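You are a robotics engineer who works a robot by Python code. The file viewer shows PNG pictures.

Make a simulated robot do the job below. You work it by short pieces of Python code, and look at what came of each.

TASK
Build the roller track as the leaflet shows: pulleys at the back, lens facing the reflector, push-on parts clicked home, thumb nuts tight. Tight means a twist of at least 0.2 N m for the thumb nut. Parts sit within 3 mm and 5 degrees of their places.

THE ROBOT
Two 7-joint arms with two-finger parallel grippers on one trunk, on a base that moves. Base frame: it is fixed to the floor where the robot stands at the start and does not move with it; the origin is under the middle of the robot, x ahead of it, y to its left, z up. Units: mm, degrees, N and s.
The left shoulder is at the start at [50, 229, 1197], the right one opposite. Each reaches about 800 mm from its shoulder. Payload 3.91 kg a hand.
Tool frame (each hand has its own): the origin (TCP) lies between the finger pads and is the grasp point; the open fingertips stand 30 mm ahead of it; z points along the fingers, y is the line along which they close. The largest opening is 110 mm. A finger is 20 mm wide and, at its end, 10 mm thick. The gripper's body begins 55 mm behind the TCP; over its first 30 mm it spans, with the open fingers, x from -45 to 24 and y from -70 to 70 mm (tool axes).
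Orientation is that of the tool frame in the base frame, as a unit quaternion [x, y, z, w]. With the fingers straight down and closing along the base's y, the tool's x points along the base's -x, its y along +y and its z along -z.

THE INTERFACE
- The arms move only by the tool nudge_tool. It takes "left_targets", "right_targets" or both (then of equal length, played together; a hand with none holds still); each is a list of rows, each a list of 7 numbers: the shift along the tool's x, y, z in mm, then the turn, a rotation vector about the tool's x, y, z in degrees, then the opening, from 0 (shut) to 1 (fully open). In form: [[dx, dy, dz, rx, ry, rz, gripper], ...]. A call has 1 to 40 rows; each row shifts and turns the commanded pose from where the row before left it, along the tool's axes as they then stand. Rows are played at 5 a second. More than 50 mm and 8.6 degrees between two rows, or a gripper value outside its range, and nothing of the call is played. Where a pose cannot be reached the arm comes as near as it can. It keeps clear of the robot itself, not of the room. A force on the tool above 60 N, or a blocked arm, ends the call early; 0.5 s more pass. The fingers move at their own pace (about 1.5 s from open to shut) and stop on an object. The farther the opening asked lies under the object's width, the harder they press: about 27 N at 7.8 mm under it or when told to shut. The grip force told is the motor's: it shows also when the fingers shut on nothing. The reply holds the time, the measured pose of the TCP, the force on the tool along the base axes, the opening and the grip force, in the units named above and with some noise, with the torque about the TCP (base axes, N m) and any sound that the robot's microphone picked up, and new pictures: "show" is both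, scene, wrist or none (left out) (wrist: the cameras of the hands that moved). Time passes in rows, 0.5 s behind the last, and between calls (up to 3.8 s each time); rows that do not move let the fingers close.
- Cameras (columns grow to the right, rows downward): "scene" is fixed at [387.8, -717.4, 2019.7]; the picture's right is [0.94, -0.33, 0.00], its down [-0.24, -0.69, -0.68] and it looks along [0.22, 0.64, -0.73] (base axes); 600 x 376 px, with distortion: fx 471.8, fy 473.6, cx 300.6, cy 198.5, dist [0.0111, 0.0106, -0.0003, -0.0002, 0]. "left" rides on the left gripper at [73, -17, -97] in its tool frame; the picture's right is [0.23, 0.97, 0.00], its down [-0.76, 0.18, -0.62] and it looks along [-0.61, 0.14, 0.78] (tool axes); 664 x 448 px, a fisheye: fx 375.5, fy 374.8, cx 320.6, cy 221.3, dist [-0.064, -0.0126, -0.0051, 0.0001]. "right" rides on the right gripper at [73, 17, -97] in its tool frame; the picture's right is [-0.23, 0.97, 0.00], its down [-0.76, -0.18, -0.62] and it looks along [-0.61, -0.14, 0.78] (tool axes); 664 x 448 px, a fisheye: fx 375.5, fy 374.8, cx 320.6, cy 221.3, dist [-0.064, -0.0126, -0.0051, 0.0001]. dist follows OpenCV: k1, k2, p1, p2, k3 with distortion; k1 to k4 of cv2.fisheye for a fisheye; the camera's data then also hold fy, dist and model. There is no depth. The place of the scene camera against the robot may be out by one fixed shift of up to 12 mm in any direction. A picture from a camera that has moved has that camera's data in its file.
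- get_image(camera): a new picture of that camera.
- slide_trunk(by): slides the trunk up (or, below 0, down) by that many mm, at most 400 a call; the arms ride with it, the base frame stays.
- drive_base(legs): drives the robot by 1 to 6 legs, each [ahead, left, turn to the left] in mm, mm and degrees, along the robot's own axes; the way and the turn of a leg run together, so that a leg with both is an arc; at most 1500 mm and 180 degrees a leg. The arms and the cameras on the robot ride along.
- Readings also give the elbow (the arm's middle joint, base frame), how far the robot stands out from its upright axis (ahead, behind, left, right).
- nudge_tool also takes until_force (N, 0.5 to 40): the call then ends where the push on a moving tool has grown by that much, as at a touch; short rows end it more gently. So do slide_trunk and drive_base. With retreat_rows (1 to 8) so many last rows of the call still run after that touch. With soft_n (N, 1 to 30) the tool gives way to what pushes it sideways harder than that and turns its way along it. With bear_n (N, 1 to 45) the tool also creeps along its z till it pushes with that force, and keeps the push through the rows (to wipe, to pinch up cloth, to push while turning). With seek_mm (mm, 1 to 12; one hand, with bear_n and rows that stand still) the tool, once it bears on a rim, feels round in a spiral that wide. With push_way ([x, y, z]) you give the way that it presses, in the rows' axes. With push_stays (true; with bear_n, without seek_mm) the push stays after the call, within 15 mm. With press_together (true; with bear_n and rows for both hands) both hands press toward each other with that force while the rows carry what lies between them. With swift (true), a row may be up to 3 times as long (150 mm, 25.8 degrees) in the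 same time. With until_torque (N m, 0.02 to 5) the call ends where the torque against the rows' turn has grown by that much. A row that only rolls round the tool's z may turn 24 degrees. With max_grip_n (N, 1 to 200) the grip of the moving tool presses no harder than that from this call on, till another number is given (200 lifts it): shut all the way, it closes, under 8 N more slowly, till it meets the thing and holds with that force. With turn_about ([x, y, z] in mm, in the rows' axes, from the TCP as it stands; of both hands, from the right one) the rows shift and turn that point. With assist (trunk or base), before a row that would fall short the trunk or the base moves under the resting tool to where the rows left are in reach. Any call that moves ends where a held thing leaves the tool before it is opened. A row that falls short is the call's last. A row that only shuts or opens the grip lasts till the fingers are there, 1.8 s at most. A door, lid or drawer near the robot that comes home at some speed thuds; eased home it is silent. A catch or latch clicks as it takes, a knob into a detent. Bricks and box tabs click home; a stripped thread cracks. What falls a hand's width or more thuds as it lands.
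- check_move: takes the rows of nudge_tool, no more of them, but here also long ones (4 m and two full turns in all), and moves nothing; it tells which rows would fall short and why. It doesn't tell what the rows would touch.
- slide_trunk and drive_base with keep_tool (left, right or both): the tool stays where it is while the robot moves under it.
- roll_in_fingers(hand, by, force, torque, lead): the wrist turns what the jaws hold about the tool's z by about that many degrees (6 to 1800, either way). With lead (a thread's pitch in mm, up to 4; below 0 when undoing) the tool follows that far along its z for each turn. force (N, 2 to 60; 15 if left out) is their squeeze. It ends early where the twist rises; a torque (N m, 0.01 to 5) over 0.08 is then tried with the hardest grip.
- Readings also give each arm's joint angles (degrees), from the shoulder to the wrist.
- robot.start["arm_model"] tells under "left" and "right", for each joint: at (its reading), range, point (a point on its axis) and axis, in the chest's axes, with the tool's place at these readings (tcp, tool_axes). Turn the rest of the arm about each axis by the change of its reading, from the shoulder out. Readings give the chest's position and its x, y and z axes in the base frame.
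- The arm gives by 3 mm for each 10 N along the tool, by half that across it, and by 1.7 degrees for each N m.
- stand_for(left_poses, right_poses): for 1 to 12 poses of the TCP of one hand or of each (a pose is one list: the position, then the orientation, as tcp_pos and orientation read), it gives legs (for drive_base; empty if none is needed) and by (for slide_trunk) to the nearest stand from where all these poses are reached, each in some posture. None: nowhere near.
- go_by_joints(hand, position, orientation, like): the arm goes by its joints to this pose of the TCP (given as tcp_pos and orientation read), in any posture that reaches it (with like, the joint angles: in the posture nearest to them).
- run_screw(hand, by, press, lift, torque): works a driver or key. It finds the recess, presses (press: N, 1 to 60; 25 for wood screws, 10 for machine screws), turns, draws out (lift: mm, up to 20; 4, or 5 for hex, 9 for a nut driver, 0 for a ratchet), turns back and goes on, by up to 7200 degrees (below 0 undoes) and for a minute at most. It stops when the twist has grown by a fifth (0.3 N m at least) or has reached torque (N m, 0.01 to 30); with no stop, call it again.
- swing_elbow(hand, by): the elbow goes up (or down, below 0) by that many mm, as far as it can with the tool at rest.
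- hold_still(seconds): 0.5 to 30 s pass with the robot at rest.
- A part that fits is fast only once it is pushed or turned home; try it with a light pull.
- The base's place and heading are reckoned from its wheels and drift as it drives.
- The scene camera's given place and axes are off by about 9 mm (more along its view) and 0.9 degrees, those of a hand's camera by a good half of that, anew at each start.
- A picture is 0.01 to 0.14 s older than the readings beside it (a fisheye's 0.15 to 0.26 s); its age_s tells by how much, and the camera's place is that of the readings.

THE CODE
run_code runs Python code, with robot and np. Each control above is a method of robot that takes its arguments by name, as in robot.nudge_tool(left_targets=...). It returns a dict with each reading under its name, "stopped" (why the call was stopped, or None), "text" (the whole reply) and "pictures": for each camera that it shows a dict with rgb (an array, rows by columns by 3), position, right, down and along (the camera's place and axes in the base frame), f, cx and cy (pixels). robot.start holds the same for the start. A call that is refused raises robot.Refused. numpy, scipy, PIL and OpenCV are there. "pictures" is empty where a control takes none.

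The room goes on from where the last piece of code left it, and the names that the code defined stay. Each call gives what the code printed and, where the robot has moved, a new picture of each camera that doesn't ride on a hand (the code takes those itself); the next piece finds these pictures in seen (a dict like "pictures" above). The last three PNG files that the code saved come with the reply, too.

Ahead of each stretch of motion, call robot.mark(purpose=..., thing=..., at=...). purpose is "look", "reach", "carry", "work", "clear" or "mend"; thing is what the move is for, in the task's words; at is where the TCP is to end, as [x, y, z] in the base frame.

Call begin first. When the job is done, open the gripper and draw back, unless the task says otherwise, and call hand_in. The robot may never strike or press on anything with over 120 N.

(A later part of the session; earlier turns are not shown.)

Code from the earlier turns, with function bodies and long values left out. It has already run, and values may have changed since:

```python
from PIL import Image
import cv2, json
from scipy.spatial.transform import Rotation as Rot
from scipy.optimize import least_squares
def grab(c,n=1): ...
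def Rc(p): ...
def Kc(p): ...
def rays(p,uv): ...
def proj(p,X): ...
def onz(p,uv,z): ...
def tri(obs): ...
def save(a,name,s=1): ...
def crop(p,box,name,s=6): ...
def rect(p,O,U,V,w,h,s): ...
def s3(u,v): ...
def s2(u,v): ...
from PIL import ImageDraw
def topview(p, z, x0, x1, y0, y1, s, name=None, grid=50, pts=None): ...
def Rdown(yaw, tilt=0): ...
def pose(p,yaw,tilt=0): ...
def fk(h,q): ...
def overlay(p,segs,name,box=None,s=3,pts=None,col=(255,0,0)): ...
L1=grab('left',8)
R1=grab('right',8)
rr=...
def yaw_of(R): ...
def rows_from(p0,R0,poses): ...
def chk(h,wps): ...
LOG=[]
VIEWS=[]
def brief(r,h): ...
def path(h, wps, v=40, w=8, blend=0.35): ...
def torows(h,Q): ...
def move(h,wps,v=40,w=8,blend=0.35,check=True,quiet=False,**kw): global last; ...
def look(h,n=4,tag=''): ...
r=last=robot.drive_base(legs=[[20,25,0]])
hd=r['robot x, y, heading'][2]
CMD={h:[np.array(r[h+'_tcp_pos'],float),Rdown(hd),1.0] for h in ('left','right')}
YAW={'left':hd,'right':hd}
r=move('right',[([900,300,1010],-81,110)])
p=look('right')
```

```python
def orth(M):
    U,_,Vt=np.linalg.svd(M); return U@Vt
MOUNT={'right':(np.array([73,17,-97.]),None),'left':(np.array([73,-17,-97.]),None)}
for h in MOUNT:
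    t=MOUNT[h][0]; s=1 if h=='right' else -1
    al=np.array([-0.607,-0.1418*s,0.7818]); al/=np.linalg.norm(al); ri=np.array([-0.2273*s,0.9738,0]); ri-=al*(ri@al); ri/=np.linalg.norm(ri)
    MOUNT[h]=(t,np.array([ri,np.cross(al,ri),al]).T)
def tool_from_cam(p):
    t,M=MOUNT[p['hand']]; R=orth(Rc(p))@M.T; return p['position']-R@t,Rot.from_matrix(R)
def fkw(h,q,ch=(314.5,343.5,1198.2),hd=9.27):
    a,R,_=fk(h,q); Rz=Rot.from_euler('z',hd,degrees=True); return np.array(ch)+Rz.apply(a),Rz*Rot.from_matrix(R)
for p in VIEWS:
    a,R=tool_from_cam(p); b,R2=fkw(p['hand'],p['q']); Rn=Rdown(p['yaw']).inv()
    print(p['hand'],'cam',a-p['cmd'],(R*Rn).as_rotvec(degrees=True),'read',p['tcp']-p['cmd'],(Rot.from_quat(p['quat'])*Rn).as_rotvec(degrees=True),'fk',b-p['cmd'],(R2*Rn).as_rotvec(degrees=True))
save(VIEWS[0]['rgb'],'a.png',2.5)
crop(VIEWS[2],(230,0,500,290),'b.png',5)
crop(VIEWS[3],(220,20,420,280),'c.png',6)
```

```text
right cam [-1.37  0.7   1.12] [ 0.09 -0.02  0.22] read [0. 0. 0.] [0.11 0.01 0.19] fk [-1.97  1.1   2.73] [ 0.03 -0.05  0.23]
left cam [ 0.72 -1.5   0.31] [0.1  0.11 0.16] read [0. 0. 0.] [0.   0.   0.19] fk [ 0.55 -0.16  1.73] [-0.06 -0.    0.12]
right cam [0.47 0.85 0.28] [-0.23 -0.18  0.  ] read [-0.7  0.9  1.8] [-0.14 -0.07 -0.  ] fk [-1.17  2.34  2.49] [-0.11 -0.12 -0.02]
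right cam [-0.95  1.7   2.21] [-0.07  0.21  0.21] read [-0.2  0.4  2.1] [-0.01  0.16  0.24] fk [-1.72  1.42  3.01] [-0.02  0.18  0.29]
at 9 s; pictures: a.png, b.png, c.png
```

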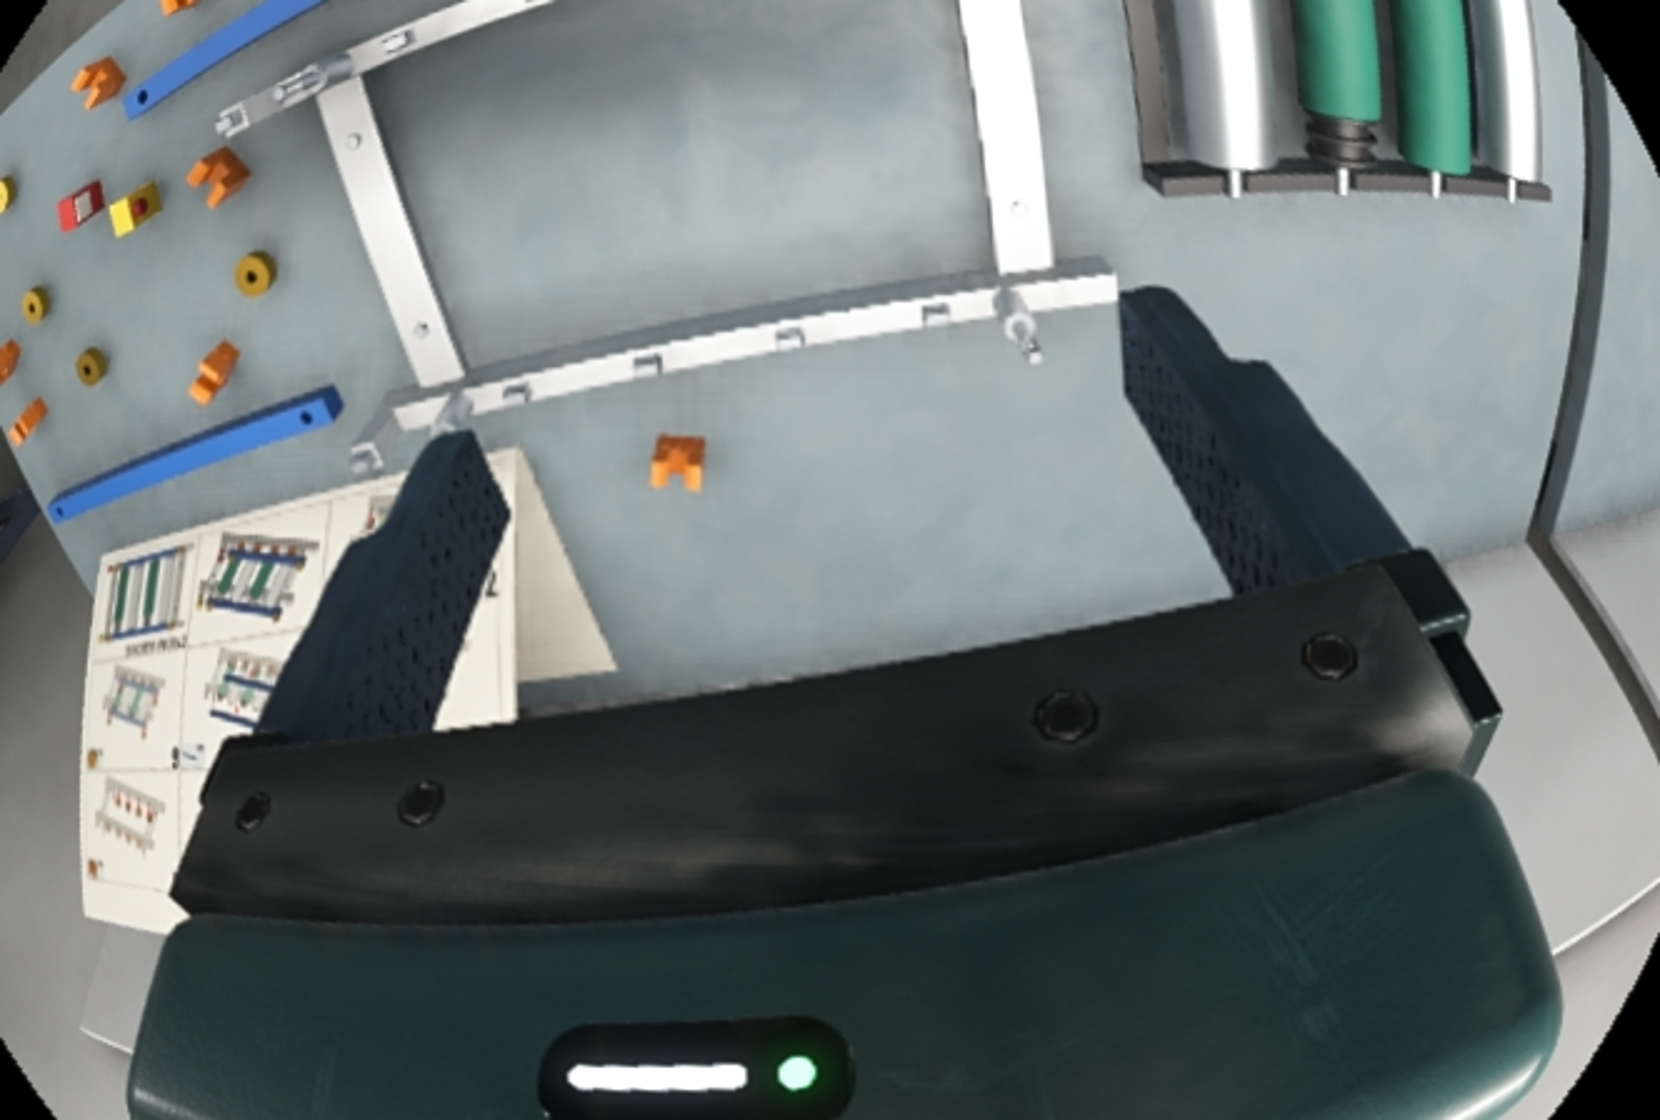

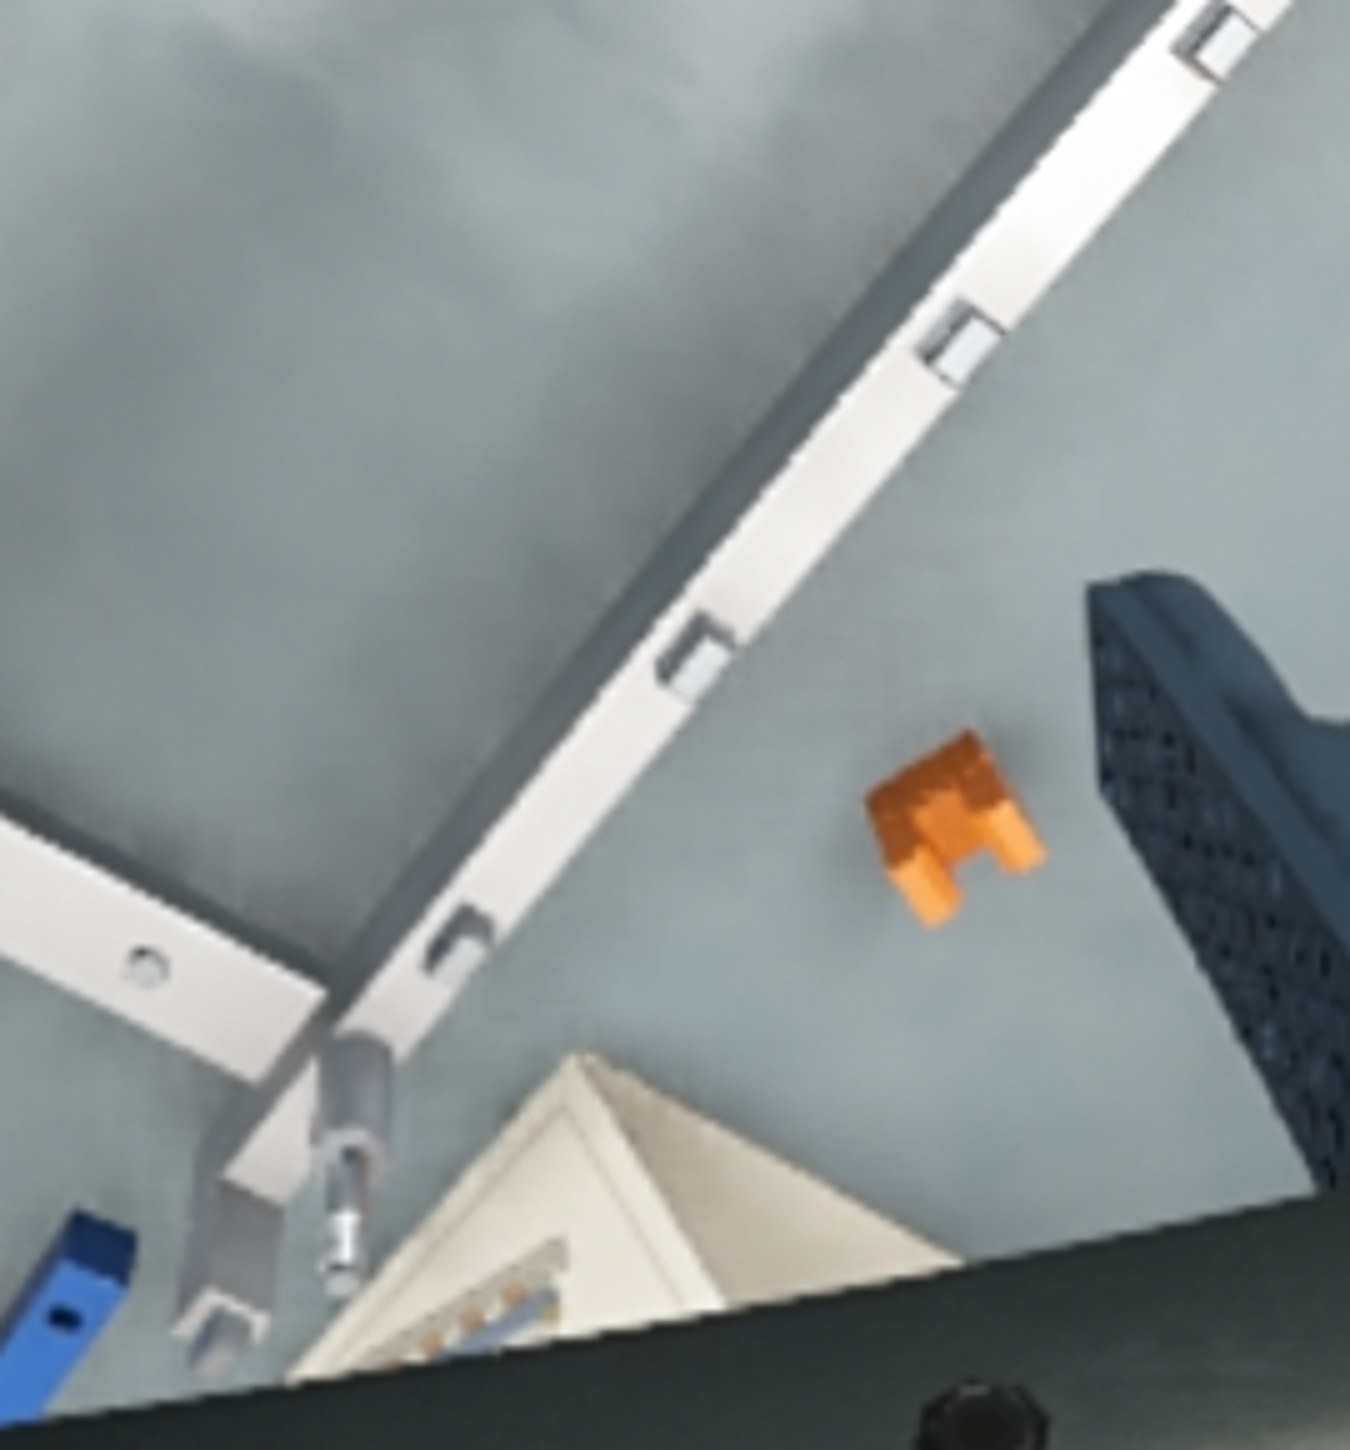

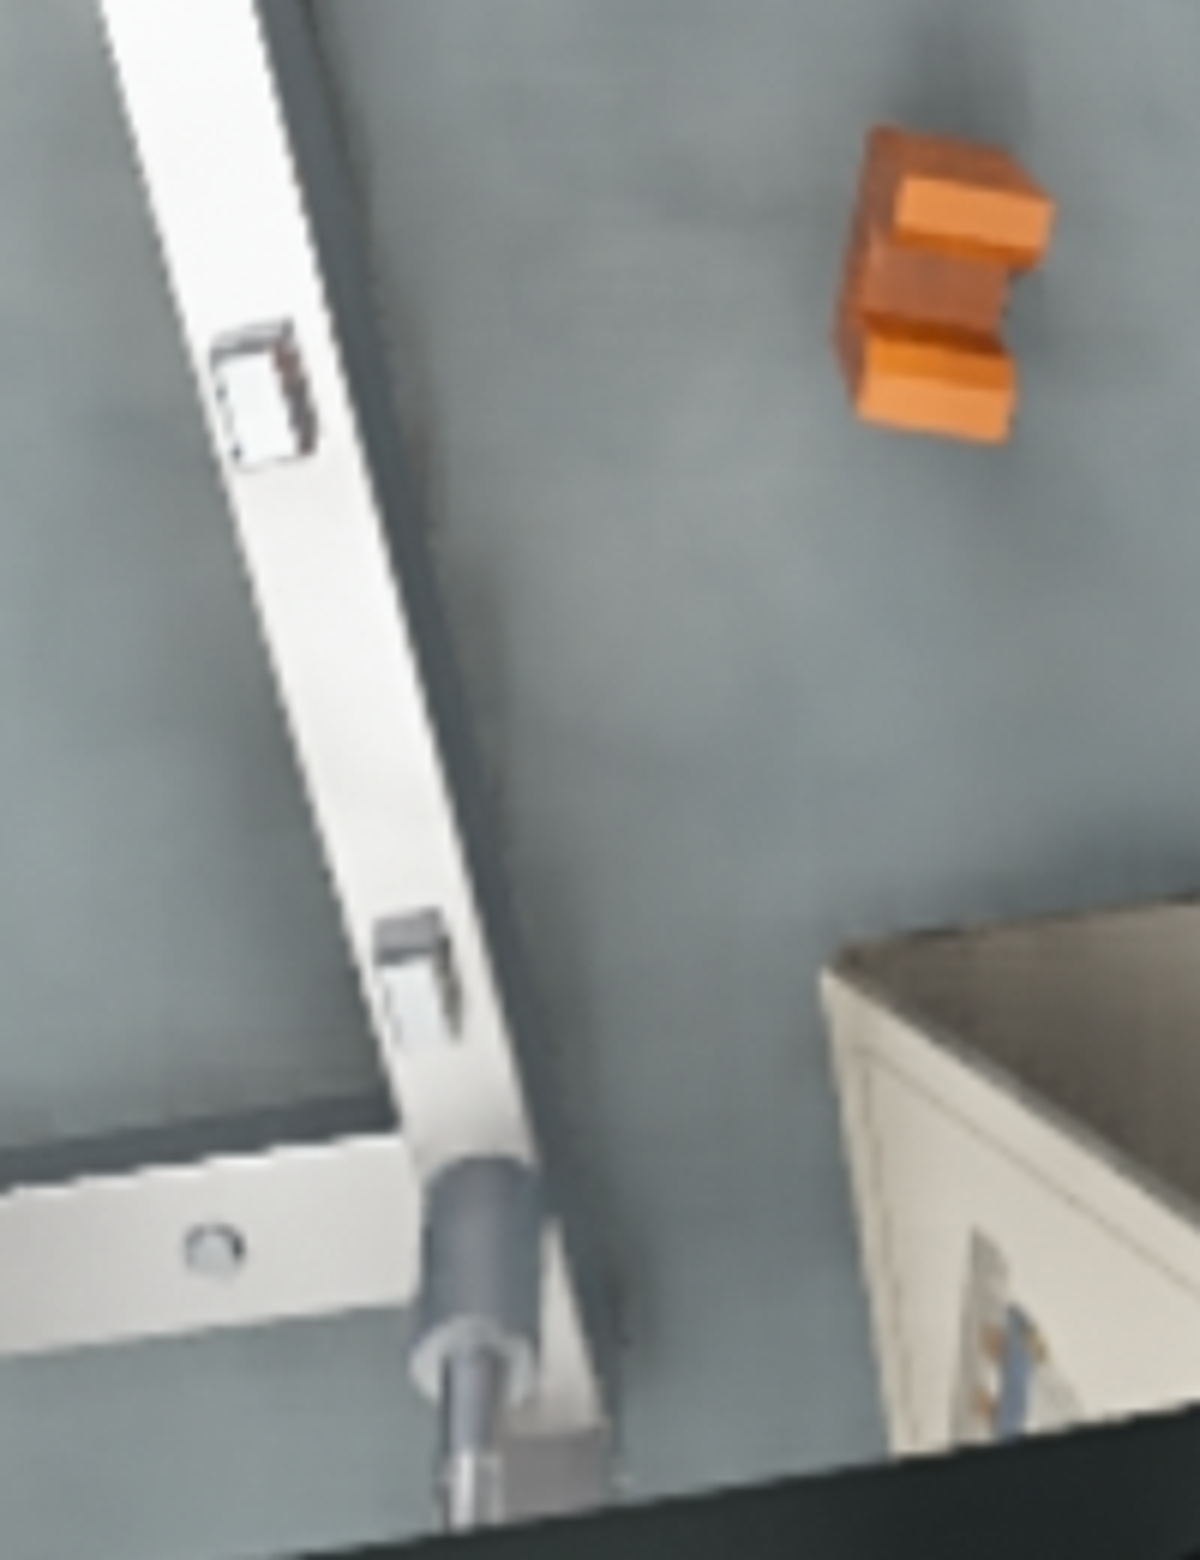

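```python
def tool_est(p):
    a,R=tool_from_cam(p); R2=Rot.from_quat(p['quat']); _,R3=fkw(p['hand'],p['q'],hd=HD)
    return (a+p['tcp'])/2, Rot.concatenate([R,R2,R3]).mean()
HD=9.27
EXT={'right':np.zeros(6),'left':np.zeros(6)}
def rv(v): return cv2.Rodrigues(np.radians(np.array(v,float)))[0]
def cam(p,ext=None,dp=None):
    if 'T' not in p: a,R=tool_est(p); p['T']=(a,R.as_matrix()); p['dp']=np.zeros(6)
    ext=EXT[p['hand']] if ext is None else ext; dp=p['dp'] if dp is None else dp
    t,M=MOUNT[p['hand']]; a=p['T'][0]+dp[:3]; R=rv(dp[3:])@p['T'][1]
    q=dict(p); q['position']=a+R@(t+ext[:3]); C=R@rv(ext[3:])@M; q['right'],q['down'],q['along']=C.T; q['tool']=(a,R); return q
def sc(u,v,s,x0=0,y0=0): return ((u+.5)/s-.5+x0,(v+.5)/s-.5+y0)
A=lambda u,v:(0,sc(u,v,2.5)); B=lambda u,v:(2,sc(u,v,5,230,0)); B2=lambda u,v:(2,sc(u,v,2)); C=lambda u,v:(3,sc(u,v,6,220,20)); C2=lambda u,v:(3,sc(u,v,2))
PT={'scrBR':[A(421,330),B(148,967),C(214,1253)],'scrFR':[A(353,141),B2(321,284)],'bar2h':[A(306,417),B(65,1317)],'bar1h':[A(142,97),B2(139,391)],
'leaf':[A(517,449),B(578,1052),C(826,970)],'leafb':[A(617,669),C2(1120,306)],'sadA':[A(705,435),B(971,730),C(873,126)],'sadB':[A(657,434),B(865,799),C(835,342)],'sadC':[A(702,491),B(1047,855),C(1055,205)],'sadD':[A(652,487),B(928,930),C(1005,443)],
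'xbarA':[A(465,376),B(326,993)],'xbarB':[A(422,388),B(256,1083)],'p1':[A(936,320),B(1226,42)],'p2':[A(790,344),B(968,352)],'p3':[A(648,370),B(700,671),C(257,406)],'p4':[A(517,397),B(457,963),C(415,1000)],'post':[A(394,410),B(223,1177)]}
FING=[((10,55,30),sc(1224,110,3,40,80)),((-10,55,30),sc(1231,236,3,40,80)),((10,-55,30),sc(446,277,3,40,80)),((-10,-55,30),sc(494,376,3,40,80))]
names=list(PT); X0=np.array([tri([(cam(VIEWS[i]),uv) for i,uv in PT[n]])[0] for n in names]); vi=[0,2,3]
def res(x,wf=1):
    ext=x[:6]; cs={v:cam(VIEWS[v],ext,x[6+6*k:12+6*k]) for k,v in enumerate(vi)}; X=x[24:].reshape(-1,3); o=[]
    for n,P in zip(names,X):
        for i,uv in PT[n]: o+=list((proj(cs[i],P)[0]-uv)/0.4)
    a,R=cs[0]['tool']
    for P,uv in FING: o+=list((proj(cs[0],a+R@P)[0]-uv)*wf)
    return np.r_[o,ext/[3,3,3,.4,.4,.4],x[6:24]/np.tile([.4,.4,.4,.06,.06,.06],3)]
for wf in (0,1):
    s=least_squares(res,np.r_[np.zeros(24),X0.ravel()],args=(wf,)); print(s.x[:6],np.sqrt(np.diag(np.linalg.inv(s.jac.T@s.jac)))[:6],2*s.cost); print(res(s.x)[-32:-24])
EXT['right']=s.x[:6]
for k,v in enumerate(vi): VIEWS[v]['dp']=s.x[6+6*k:12+6*k]
for n,P in zip(names,s.x[24:].reshape(-1,3)): print(n,P)
c=cam(VIEWS[2]); print(onz(c,[B2(330,40)[1],B2(265,182)[1]],890))
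c=cam(VIEWS[0]); print(onz(c,[A(1115,274)[1],A(1117,300)[1]],882),onz(c,[A(999,273)[1],A(1053,268)[1]],862))
```

```text
[ 3.72  3.62 -0.08 -0.01 -0.16 -0.37] [1.58 1.43 3.   0.16 0.19 0.31] 49.287613650208876
[-2.35 15.34 -2.42 16.05 -6.61 12.56 -4.79 15.31]
[-0.54  1.06 -6.03 -0.13  0.14 -0.02] [0.54 0.46 0.56 0.11 0.14 0.17] 72.01772067575425
[-0.79  0.08 -0.2   0.71 -0.48 -1.46  0.72  1.75]
scrBR [836.46 176.76 870.92]
scrFR [718.15 160.82 869.99]
bar2h [877.14  84.62 878.96]
bar1h [642.46  23.05 880.38]
leaf [924.16 214.65 864.08]
leafb [1112.3   239.17  862.43]
sadA [933.39 326.02 853.93]
sadB [927.73 299.25 856.78]
sadC [948.7  323.75 886.74]
sadD [943.08 296.28 887.7 ]
xbarA [868.78 196.45 872.1 ]
xbarB [872.34 167.57 872.1 ]
p1 [841.89 453.75 907.98]
p2 [854.45 382.01 900.65]
p3 [865.51 307.66 895.34]
p4 [873.92 233.18 895.55]
post [874.39 155.7  891.52]
[[658.85 279.85 890.  ]
 [667.59 204.42 890.  ]]
[[828.3  552.48 882.  ]
 [843.39 554.78 882.  ]] [[835.75 493.73 862.  ]
 [833.   523.54 862.  ]]
at 9 s; pictures: none, as the robot has not moved
```

```python
EXTF={'right':EXT['right'].copy(),'left':np.zeros(6)}
def gmask(p):
    h=p['hand']; m=np.zeros((448,664),np.uint8)
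    body={'right':[(50,448),(52,400),(66,355),(80,312),(88,293),(115,292),(230,283),(370,262),(495,235),(548,222),(572,217),(590,245),(602,283),(595,315),(627,400),(618,448)],
          'left':[(0,448),(0,360),(8,305),(25,262),(40,242),(75,250),(118,280),(230,305),(400,329),(520,330),(552,327),(574,400),(580,448)]}[h]
    cv2.fillPoly(m,[np.array(body,np.int32)],1)
    c=cam(p,EXTF[h]); a,R=c['tool']; w=p['w']/2
    for s in (1,-1):
        for (t,z0,z1) in [(11,0,31),(19,-50,12)]:
            P=np.array([(x,s*y,z) for x in(-11,11) for y in (w,w+t) for z in np.linspace(z0,z1,4)])
            cv2.fillConvexPoly(m,cv2.convexHull(np.round(proj(c,a+P@R.T)).astype(np.int32)),1)
    m=cv2.dilate(m,np.ones((5,5),np.uint8))
    yy,xx=np.mgrid[:448,:664]; m[np.hypot(xx-320.6,yy-221.3)>345]=1; m[:4]=1;m[-4:]=1;m[:,:4]=1;m[:,-4:]=1
    return m
def Rz(a): c,s=np.cos(np.radians(a)),np.sin(np.radians(a)); return np.array([[c,-s,0],[s,c,0],[0,0,1.]])
def rect_e(x0,x1,y0,y1,z):
    c=[(x0,y0,z),(x1,y0,z),(x1,y1,z),(x0,y1,z)]; return [(c[i],c[(i+1)%4]) for i in range(4)]
def vert_e(x0,x1,y0,y1,z0,z1): return [((x,y,z0),(x,y,z1)) for x in (x0,x1) for y in (y0,y1)]
def circ_e(x,y,z,r,n=16):
    a=np.linspace(0,2*np.pi,n+1); r=r*2/(1+np.cos(np.pi/n)); c=[(x+r*np.cos(t),y+r*np.sin(t),z) for t in a]; return list(zip(c[:-1],c[1:]))
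def cyl_e(x,y,z0,z1,r,cl):
    d=np.array([x-cl[0],y-cl[1]]); D=max(np.linalg.norm(d),r+.01); d/=D; n=np.array([-d[1],d[0]]); k=r/D
    return [((*(np.array([x,y])+r*(s*n*np.sqrt(1-k*k)-d*k)),z0),(*(np.array([x,y])+r*(s*n*np.sqrt(1-k*k)-d*k)),z1)) for s in (1,-1)]
def m_frame(P,n,cl):
    E=[];Bx=[]; D,w,zr=P['D'],P['wr']/2,P['hr']
    for s in (1,-1):
        u=s*D; b=(u-w,u+w,P['vp']-P['lp']/2,P['L2']); E+=rect_e(*b,zr); Bx.append(b+(0,zr))
        b=(u-w,u+w,P['vp']-P['lp']/2,P['vp']+P['lp']/2); E+=rect_e(*b,P['hp'])+vert_e(*b,zr,P['hp'])+[rect_e(*b,zr)[2]]; Bx.append(b+(zr,P['hp']))
        b=(u-P['qu']/2,u+P['qu']/2,P['vp']-P['qv']/2,P['vp']+P['qv']/2); E+=rect_e(*b,P['hp']); Bx.append(b+(P['hp'],P['hp']+P['gh']))
        b=(-D+w,D-w,s*P['vc']-P['wc']/2,s*P['vc']+P['wc']/2); E+=rect_e(*b,P['hc']); Bx.append(b+(0,P['hc']))
        for k in (-1.5,-.5,.5,1.5):
            v=k*P['pit']+P['v0']; b=(u-P['gu']/2,u+P['gu']/2,v-P['gv']/2,v+P['gv']/2); E+=rect_e(*b,zr); Bx.append(b+(zr,zr+P['gh']-P['gc']))
            c=P['gc']; E+=rect_e(b[0]+c,b[1]-c,b[2]+c,b[3]-c,zr+P['gh'])
        for t in (1,-1):
            v=t*P['vs']+P['v0']; E+=cyl_e(u,v,zr,P['hs'],P['rs'],cl)+circ_e(u,v,P['hs'],P['rs'],12)+cyl_e(u,v,P['hs'],P['ht'],P['rt'],cl)
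            Bx+=[(u,v,P['rs'],zr,P['hs']),(u,v,P['rt'],P['hs'],P['ht'])]
    return E,Bx
def m_bar(P,n,cl):
    b=(-P['bw']/2,P['bw']/2,-P['bl']/2,P['bl']/2); E=rect_e(*b,0)+rect_e(*b,P['bh'])+vert_e(*b,0,P['bh'])
    for s in (1,-1): E+=circ_e(0,s*P['bv'],P['bh'],P['br'],8)
    return E,[b+(0,P['bh'])]
def m_sad(P,n,cl):
    l,t,h,g,f,c,c2=P['sl']/2,P['st']/2,P['sh'],P['sg']/2,P['sf'],P['sc'],P['sc2']
    pr=[(l,0),(l,h),(g+c,h),(g,h-c2),(g,f)]; pr=pr+[(-a,b) for a,b in pr[::-1]]; E=[]
    for i,(a,b) in enumerate(pr):
        a2,b2=pr[(i+1)%len(pr)]; E+=[((t,a,b),(t,a2,b2)),((-t,a,b),(-t,a2,b2)),((-t,a,b),(t,a,b))]
    return E,[(-t,t,-l,l,0,f),(-t,t,g,l,0,h-c2),(-t,t,-l,-g,0,h-c2),(-t,t,g+c,l,0,h),(-t,t,-l,-g-c,0,h),(-t,t,g+c/2,l,0,h-c2/2),(-t,t,-l,-g-c/2,0,h-c2/2)]
def m_nut(P,n,cl):
    return circ_e(0,0,P['nh'],P['nr'],16)+circ_e(0,0,P['nh'],P['ni'],8),[(0,0,P['nr'],P['nh']-8,P['nh'])]
PAR=dict(zt=860,D=104,wr=16,hr=30,vp=-196,lp=16,L2=204,hp=65,qu=8,qv=8,vc=163,wc=30,hc=10,pit=75,v0=0,gu=8,gv=14,gh=7,gc=0.8,vs=150,hs=62,rs=8,rt=4,ht=92,bw=20,bl=330,bh=16,bv=150,br=4.5,sl=28,st=16,sh=28,sg=10,sf=16,sc=3,sc2=4,nh=14,nr=14,ni=4)
OBJ={}
def add(n,f,x,y,a,z=0):
    OBJ[n]=f; PAR.update({n+'.x':x,n+'.y':y,n+'.a':a,n+'.z':z})
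add('F',m_frame,756.5,330.3,7.9); add('bar1',m_bar,621,171.5,8.2); add('bar2',m_bar,898,-64,8.2); add('S1',m_sad,938.2,311.3,-11.8)
def opose(P,n):
    R=Rz(P[n+'.a'])
    if n+'.rx' in P: R=R@rv([P[n+'.rx'],P[n+'.ry'],0])
    return np.array([P[n+'.x'],P[n+'.y'],P[n+'.z']+P['zt']]),R
def oedges(P,n,cp):
    o,R=opose(P,n); E,Bx=OBJ[n](P,n,(cp-o)@R); return np.array(E,float)@R.T+o,Bx
def hidden(P,objs,cp,X,eps=0.12):
    hid=np.zeros(len(X),bool)
    for n in objs:
        o,R=opose(P,n); c=(cp-o)@R; x=(X-o)@R; d=c-x; d[np.abs(d)<1e-9]=1e-9
        for b in OBJ[n](P,n,c)[1]:
            if len(b)==6:
                lo=np.array(b[0::2])+eps; hi=np.array(b[1::2])-eps; t0=(lo-x)/d; t1=(hi-x)/d
                tn=np.minimum(t0,t1).max(1); tf=np.maximum(t0,t1).min(1)
            else:
                xx,dd=(x,d) if len(b)==5 else (x[:,[1,2,0]],d[:,[1,2,0]])
                q=xx[:,:2]-b[:2]; a=(dd[:,:2]**2).sum(1); bb=(q*dd[:,:2]).sum(1); cc=(q**2).sum(1)-(b[2]*0.97-eps)**2; di=bb*bb-a*cc; sq=np.sqrt(np.maximum(di,0))
                z0=(b[3]+eps-xx[:,2])/dd[:,2]; z1=(b[4]-eps-xx[:,2])/dd[:,2]
                tn=np.maximum((-bb-sq)/a,np.minimum(z0,z1)); tf=np.minimum((-bb+sq)/a,np.maximum(z0,z1))
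            hid|=(tn<tf)&(tf>0)&(tn<1)
    return hid
from scipy.ndimage import map_coordinates, gaussian_filter
from scipy.spatial import cKDTree
def samples(p,P,objs,step=1.5,usemask=True):
    c=cam(p) if 'hand' in p else p; out=[]
    if 'mask' not in p: p['mask']=gmask(p) if 'hand' in p else np.zeros(p['rgb'].shape[:2],np.uint8)
    Hh,Ww=p['mask'].shape
    for n in objs:
        E,_=oedges(P,n,c['position']); L=np.linalg.norm(proj(c,E[:,0])-proj(c,E[:,1]),axis=1); ei=[];ts=[]
        for i,l in enumerate(L):
            k=int(np.clip(l/step,1,400)); ei+=[i]*k; ts+=list((np.arange(k)+.5)/k)
        ei=np.array(ei); ts=np.array(ts); X=E[ei,0]+(E[ei,1]-E[ei,0])*ts[:,None]; uv=proj(c,X)
        dv=E[ei,1]-E[ei,0]; tg=proj(c,X+0.01*dv/np.maximum(np.linalg.norm(dv,axis=1),1e-9)[:,None])-uv; tg/=np.maximum(np.linalg.norm(tg,axis=1),1e-12)[:,None]
        ok=(uv[:,0]>1)&(uv[:,0]<Ww-2)&(uv[:,1]>1)&(uv[:,1]<Hh-2)&(((X-c['position'])@c['along'])>0.3*np.linalg.norm(X-c['position'],axis=1))
        if usemask: ok[ok]&=p['mask'][np.round(uv[ok,1]).astype(int),np.round(uv[ok,0]).astype(int)]==0
        ok[ok]&=~hidden(P,set(objs)|set(p.get('objs',[])),c['position'],X[ok])
        out.append(dict(n=n,ei=ei[ok],t=ts[ok],uv=uv[ok],nr=np.c_[-tg[ok,1],tg[ok,0]],L=L[ei[ok]]))
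    return out
def match(p,P,objs,rng=3,thr=5,sep=2.3):
    S=samples(p,P,objs); allu=np.vstack([s['uv'] for s in S]); alln=np.vstack([s['nr'] for s in S])
    if len(allu)==0: return []
    tr=cKDTree(allu); out=[]
    if 'sm' not in p: p['sm']=[gaussian_filter(p['rgb'][...,k].astype(float),0.6) for k in range(3)]
    o=np.arange(-rng-.5,rng+.51,0.25)
    for s in S:
        if len(s['uv'])==0: continue
        near=np.full(len(s['uv']),9.)
        for i,js in enumerate(tr.query_ball_point(s['uv'],8)):
            d=allu[js]-s['uv'][i]; dn=np.abs(d@s['nr'][i]); dt=np.abs(d@[s['nr'][i][1],-s['nr'][i][0]]); k=(dn>0.5)&(dt<1.0)
            if k.any(): near[i]=dn[k].min()
        U=s['uv'][:,None,:]+o[None,:,None]*s['nr'][:,None,:]
        I=np.stack([map_coordinates(a,[U[...,1],U[...,0]],order=3,prefilter=False,mode='nearest') for a in p['sm']],-1)
        G=np.linalg.norm(I[:,2:]-I[:,:-2],axis=2)*2; oo=o[1:-1]
        pk=np.zeros(G.shape,bool); pk[:,1:-1]=(G[:,1:-1]>=G[:,2:])&(G[:,1:-1]>=G[:,:-2])
        sg=np.minimum(rng*0.7,near*0.4)[:,None]; W=G*pk*np.exp(-.5*(oo/sg)**2); j=np.clip(W.argmax(1),1,len(oo)-2); i=np.arange(len(j))
        a,b,c_=G[i,j-1],G[i,j],G[i,j+1]; off=oo[j]+0.25*0.5*(a-c_)/np.minimum(a-2*b+c_,-1e-6)
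        ok=pk[i,j]&(b>thr)&(near>sep)&(np.abs(off)<=rng)
        w=np.minimum(b/25,1)*np.minimum(1,np.sqrt(25/np.maximum(s['L'],1)))
        out.append(dict(n=s['n'],ei=s['ei'][ok],t=s['t'][ok],uv=(s['uv']+off[:,None]*s['nr'])[ok],nr=s['nr'][ok],w=w[ok]))
    return out
def vres(p,P,M,ext=None,dp=None):
    c=cam(p,ext,dp); o=[np.zeros(0)]
    for m in M:
        if len(m['ei'])==0: continue
        E,_=oedges(P,m['n'],c['position']); X=E[m['ei'],0]+(E[m['ei'],1]-E[m['ei'],0])*m['t'][:,None]
        o.append(((proj(c,X)-m['uv'])*m['nr']).sum(1))
    return np.concatenate(o)
SIGP=np.array([.45,.45,.45,.06,.06,.06]); SIGE=np.array([3,3,3,.4,.4,.4])
def fit(views,free,objs=None,fext=(),fdp=True,rngs=(4,3,2,1.5,1.5),sig=0.5,prior=3.0,verbose=True,sep=2.3,sigp=None,extra=None):
    sigp=SIGP if sigp is None else np.array(sigp)
    for p in views: cam(p)
    P0=np.array([PAR[k] for k in free],float); nf=len(free); ne=6*len(fext); N=nf+ne+(6*len(views) if fdp else 0)
    pr=np.array([30. if '.' in k or k=='zt' else prior for k in free])
    for rng in rngs:
        Ms=[match(p,PAR,[n for n in p['objs'] if objs is None or n in objs],rng,sep=sep) for p in views]
        for it in range(2):
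            Hm=np.zeros((N,N)); g=np.zeros(N); st=[]
            for k,(p,M) in enumerate(zip(views,Ms)):
                r0=vres(p,PAR,M)
                if fdp: sl=slice(nf+ne+6*k,nf+ne+6*k+6); Hm[sl,sl]+=np.diag(1/sigp**2); g[sl]+=p['dp']/sigp**2
                if len(r0)==0: st.append((0,0)); continue
                w=np.concatenate([m['w'] for m in M])/sig/np.sqrt(1+(r0/(0.25*rng))**2); J=np.zeros((len(r0),N)); ix=np.r_[0,np.cumsum([len(m['w']) for m in M])]
                for j,f in enumerate(free):
                    Q=dict(PAR); Q[f]+=.01
                    for a,m in enumerate(M):
                        if len(m['w']) and (f.split('.')[0]==m['n'] if '.' in f else (f=='zt' or f in OBJ[m['n']].__code__.co_consts)): J[ix[a]:ix[a+1],j]=(vres(p,Q,[m])-r0[ix[a]:ix[a+1]])/.01
                for j in range(6):
                    e=np.eye(6)[j]*.01
                    if p['hand'] in fext: J[:,nf+6*fext.index(p['hand'])+j]=(vres(p,PAR,M,EXT[p['hand']]+e)-r0)/.01
                    if fdp: J[:,nf+ne+6*k+j]=(vres(p,PAR,M,None,p['dp']+e)-r0)/.01
                J*=w[:,None]; Hm+=J.T@J; g+=J.T@(r0*w); st.append((len(r0),round(float(np.median(np.abs(r0))),2)))
            Hm[:nf,:nf]+=np.diag(1/pr**2); g[:nf]+=(np.array([PAR[k] for k in free])-P0)/pr**2
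            for j,h in enumerate(fext): sl=slice(nf+6*j,nf+6*j+6); Hm[sl,sl]+=np.diag(1/SIGE_[h]**2); g[sl]+=(EXT[h]-EXT0[h])/SIGE_[h]**2
            dx=-np.linalg.solve(Hm,g)
            for j,f in enumerate(free): PAR[f]+=dx[j]
            for j,h in enumerate(fext): EXT[h]=EXT[h]+dx[nf+6*j:nf+6*j+6]
            if fdp:
                for k,p in enumerate(views): p['dp']=p['dp']+dx[nf+ne+6*k:nf+ne+6*k+6]
    sd=np.sqrt(np.diag(np.linalg.inv(Hm)))
    if verbose:
        print('fit',st); print('  '+' '.join(f'{f}={PAR[f]:.2f}({sd[j]:.2f})' for j,f in enumerate(free)))
        for j,h in enumerate(fext): print('  ext',h,EXT[h],sd[nf+6*j:nf+6*j+6])
        if fdp and verbose>1:
            for p in views: print('  dp',p['dp'])
    return st
EXT0={'right':np.array([0,0,-4.,0,0,0]),'left':np.zeros(6)}; SIGE_={'right':np.array([3,3,1.,.4,.4,.4]),'left':SIGE.copy()}
def show(p,name=None,box=None,s=3,objs=None,gain=1,usemask=True):
    S=samples(p,PAR,objs or p['objs'],step=max(0.4,3/s),usemask=usemask)
    if box is None: box=(0,0,664,330)
    x0,y0,x1,y1=[int(b) for b in box]; x0=max(x0,0); y0=max(y0,0)
    im=Image.fromarray(np.clip(p['rgb'][y0:y1,x0:x1]*gain,0,255).astype(np.uint8)); im=im.resize((int(im.width*s),int(im.height*s)),Image.BICUBIC); d=ImageDraw.Draw(im)
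    for q in S:
        for u in (q['uv']-[x0,y0]+.5)*s-.5: d.rectangle([u[0]-.5,u[1]-.5,u[0]+.5,u[1]+.5],fill=(255,0,0) if q['n']=='F' else (0,255,0))
    if name: im.save(name)
    return im
for p in VIEWS: p['objs']=['F','bar1','bar2','S1']
RV=[VIEWS[i] for i in (0,2,3)]
xya=lambda *ns:[n+s for n in ns for s in ('.x','.y','.a')]
fit(RV,xya('F','bar1','bar2','S1')+['zt','D','hr','vc','hc','bh','bw','sh'],fext=('right',),rngs=(6,5,4,3,2),verbose=2)
for p,n in zip(RV,'abc'): show(p,n+'.png',s=2.6)
```

```text
fit [(1338, 0.27), (1689, 0.2), (1233, 0.37)]
  F.x=757.45(0.64) F.y=331.61(0.53) F.a=6.97(0.30) bar1.x=622.32(0.68) bar1.y=172.12(0.95) bar1.a=8.06(0.31) bar2.x=897.44(1.73) bar2.y=-60.52(0.90) bar2.a=8.13(0.31) S1.x=935.38(0.59) S1.y=311.54(1.04) S1.a=-11.08(0.41) zt=858.24(1.06) D=102.57(0.07) hr=29.97(0.17) vc=163.60(0.18) hc=9.40(0.30) bh=19.53(0.22) bw=17.62(0.16) sh=29.82(0.22)
  ext right [-1.85 -1.24 -4.   -0.32  0.31 -0.12] [0.9  0.72 1.   0.06 0.06 0.3 ]
  dp [-0.05 -0.4  -0.56  0.04 -0.04 -0.15]
  dp [ 0.44  0.67 -0.89  0.07  0.01 -0.07]
  dp [-0.39 -0.26  1.45 -0.01  0.08  0.22]
at 9 s; pictures: a.png, b.png, c.png
```

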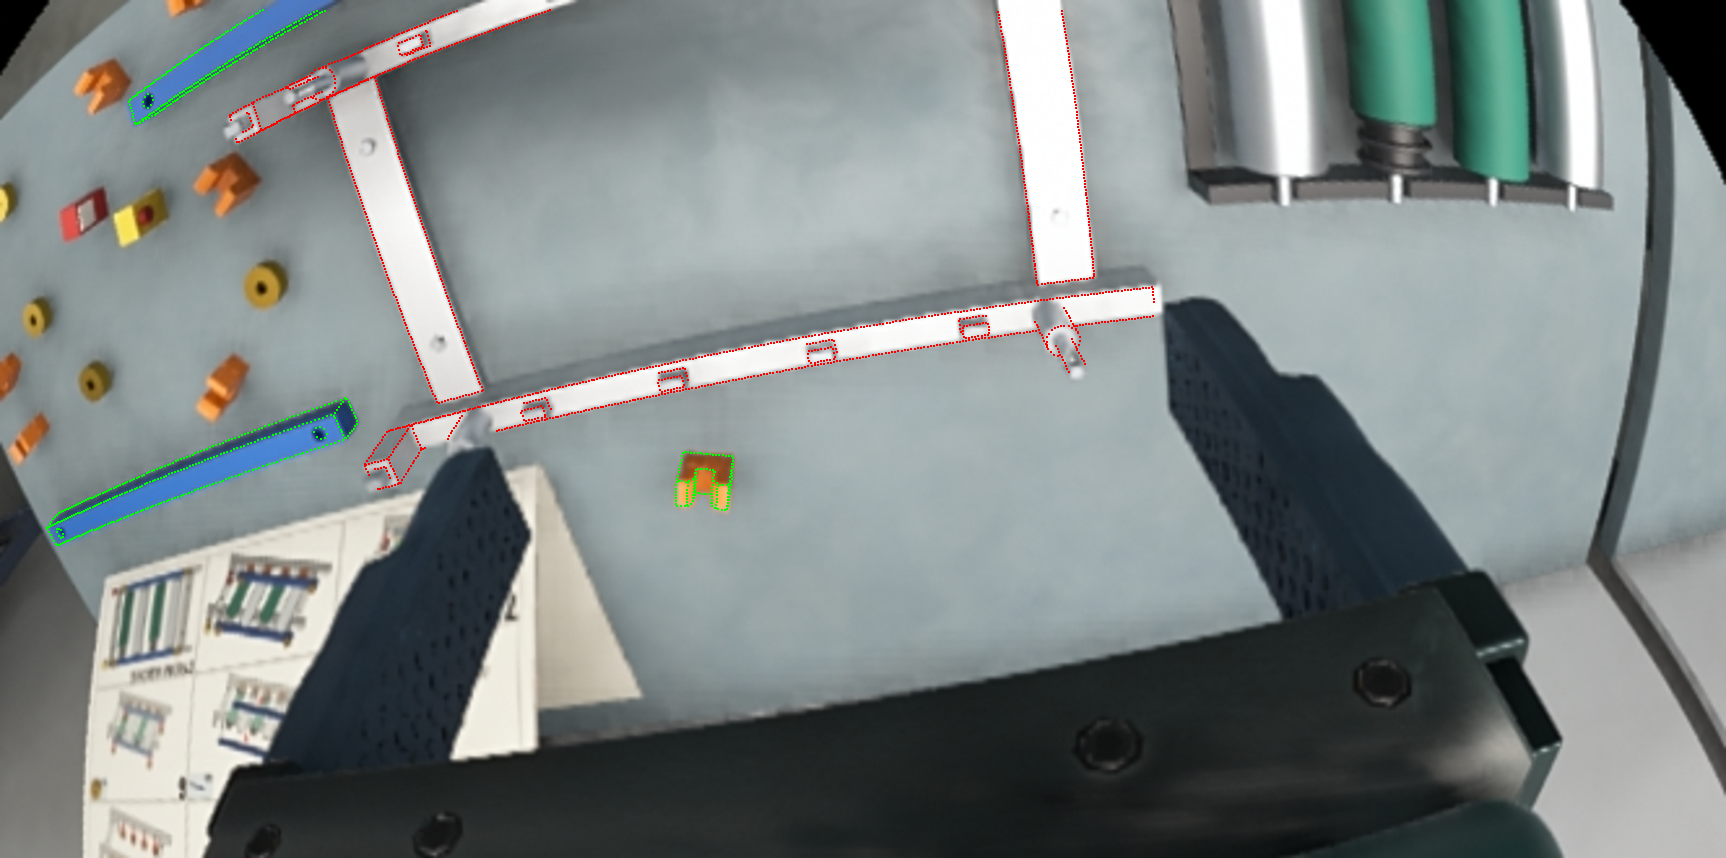

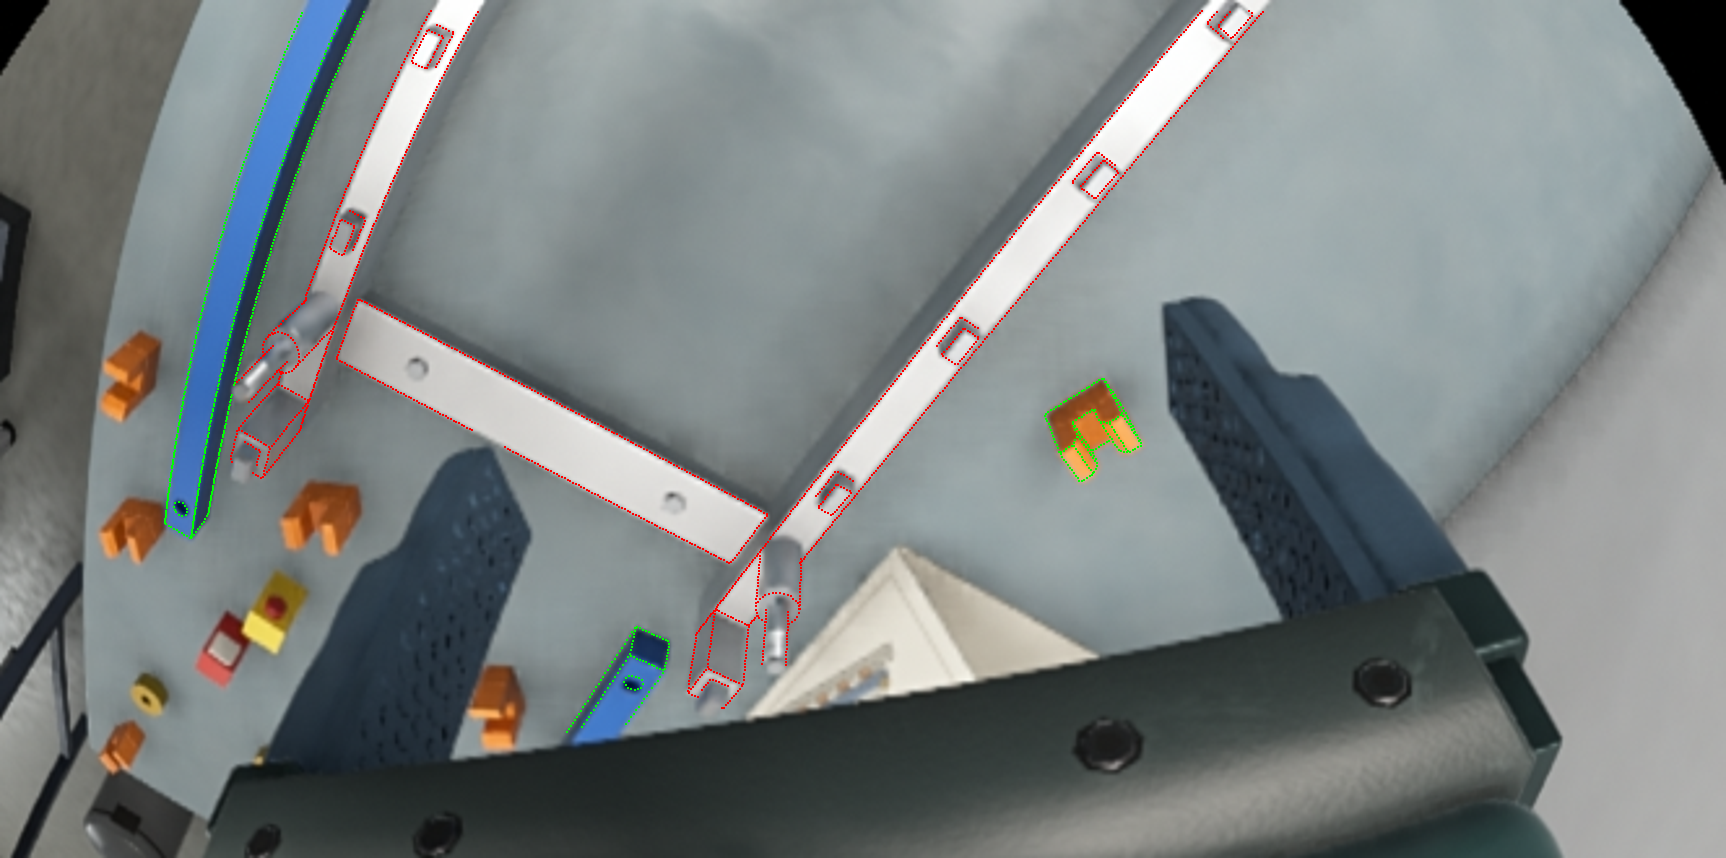

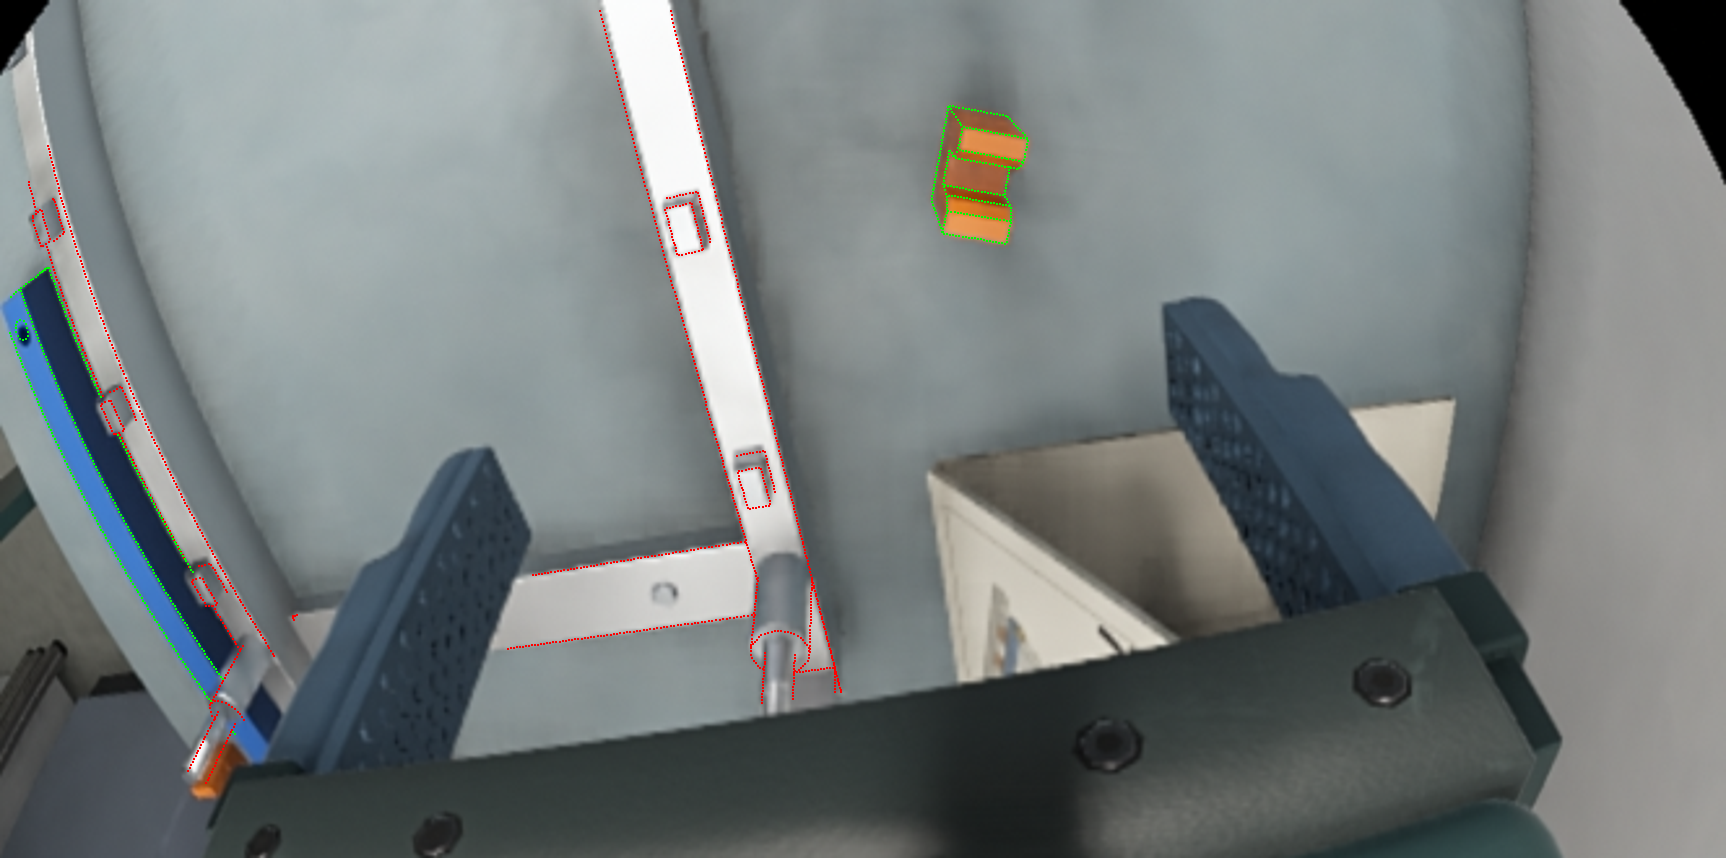

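```python
PAR.update(vs=148.5,L2=207,rs=7,rt=3.3,gh=8,bw=20)
FD=['D','wr','hr','vp','lp','L2','hp','qu','qv','vc','wc','hc','pit','gu','gv','gh','vs','hs','rs','rt']; BD=['bw','bl','bh','bv','br']; SD=['sl','st','sh','sg','sf','sc','sc2']
fit(RV,xya('F','bar1','bar2','S1')+['zt']+FD+BD+SD,fext=('right',),rngs=(3,3,2,2,1.5,1.5),verbose=2)
show(RV[2],'a.png',(220,20,420,280),6); show(RV[1],'b.png',(30,0,420,300),4)
```

```text
fit [(1336, 0.14), (1661, 0.11), (1233, 0.22)]
  F.x=757.46(0.65) F.y=332.56(0.59) F.a=7.04(0.30) bar1.x=621.47(0.80) bar1.y=169.90(1.02) bar1.a=8.07(0.31) bar2.x=899.12(1.79) bar2.y=-63.67(1.35) bar2.a=8.09(0.31) S1.x=936.74(0.79) S1.y=312.43(1.06) S1.a=-10.89(0.42) zt=855.51(1.48) D=103.51(0.29) wr=15.64(0.12) hr=28.41(0.34) vp=-199.94(0.59) lp=15.53(0.41) L2=207.00(3.00) hp=63.16(0.42) qu=6.85(0.44) qv=8.55(0.77) vc=165.06(0.46) wc=30.12(0.16) hc=9.29(0.41) pit=74.77(0.22) gu=7.20(0.09) gv=12.89(0.18) gh=10.39(0.15) vs=149.44(0.42) hs=60.97(0.44) rs=7.89(0.07) rt=2.89(0.09) bw=17.82(0.17) bl=334.39(1.05) bh=18.74(0.26) bv=149.47(0.49) br=4.12(0.15) sl=27.80(0.15) st=15.75(0.13) sh=30.97(0.39) sg=10.75(0.15) sf=16.03(0.39) sc=2.93(0.10) sc2=3.27(0.38)
  ext right [-1.02 -0.57 -4.   -0.4   0.3  -0.21] [0.93 0.83 1.   0.06 0.06 0.3 ]
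  dp [ 0.   -0.39  0.27  0.02 -0.06 -0.21]
  dp [ 0.31  0.68 -0.69  0.04  0.04 -0.07]
  dp [-0.31 -0.29  0.42  0.01  0.01  0.29]
at 9 s; pictures: a.png, b.png
```

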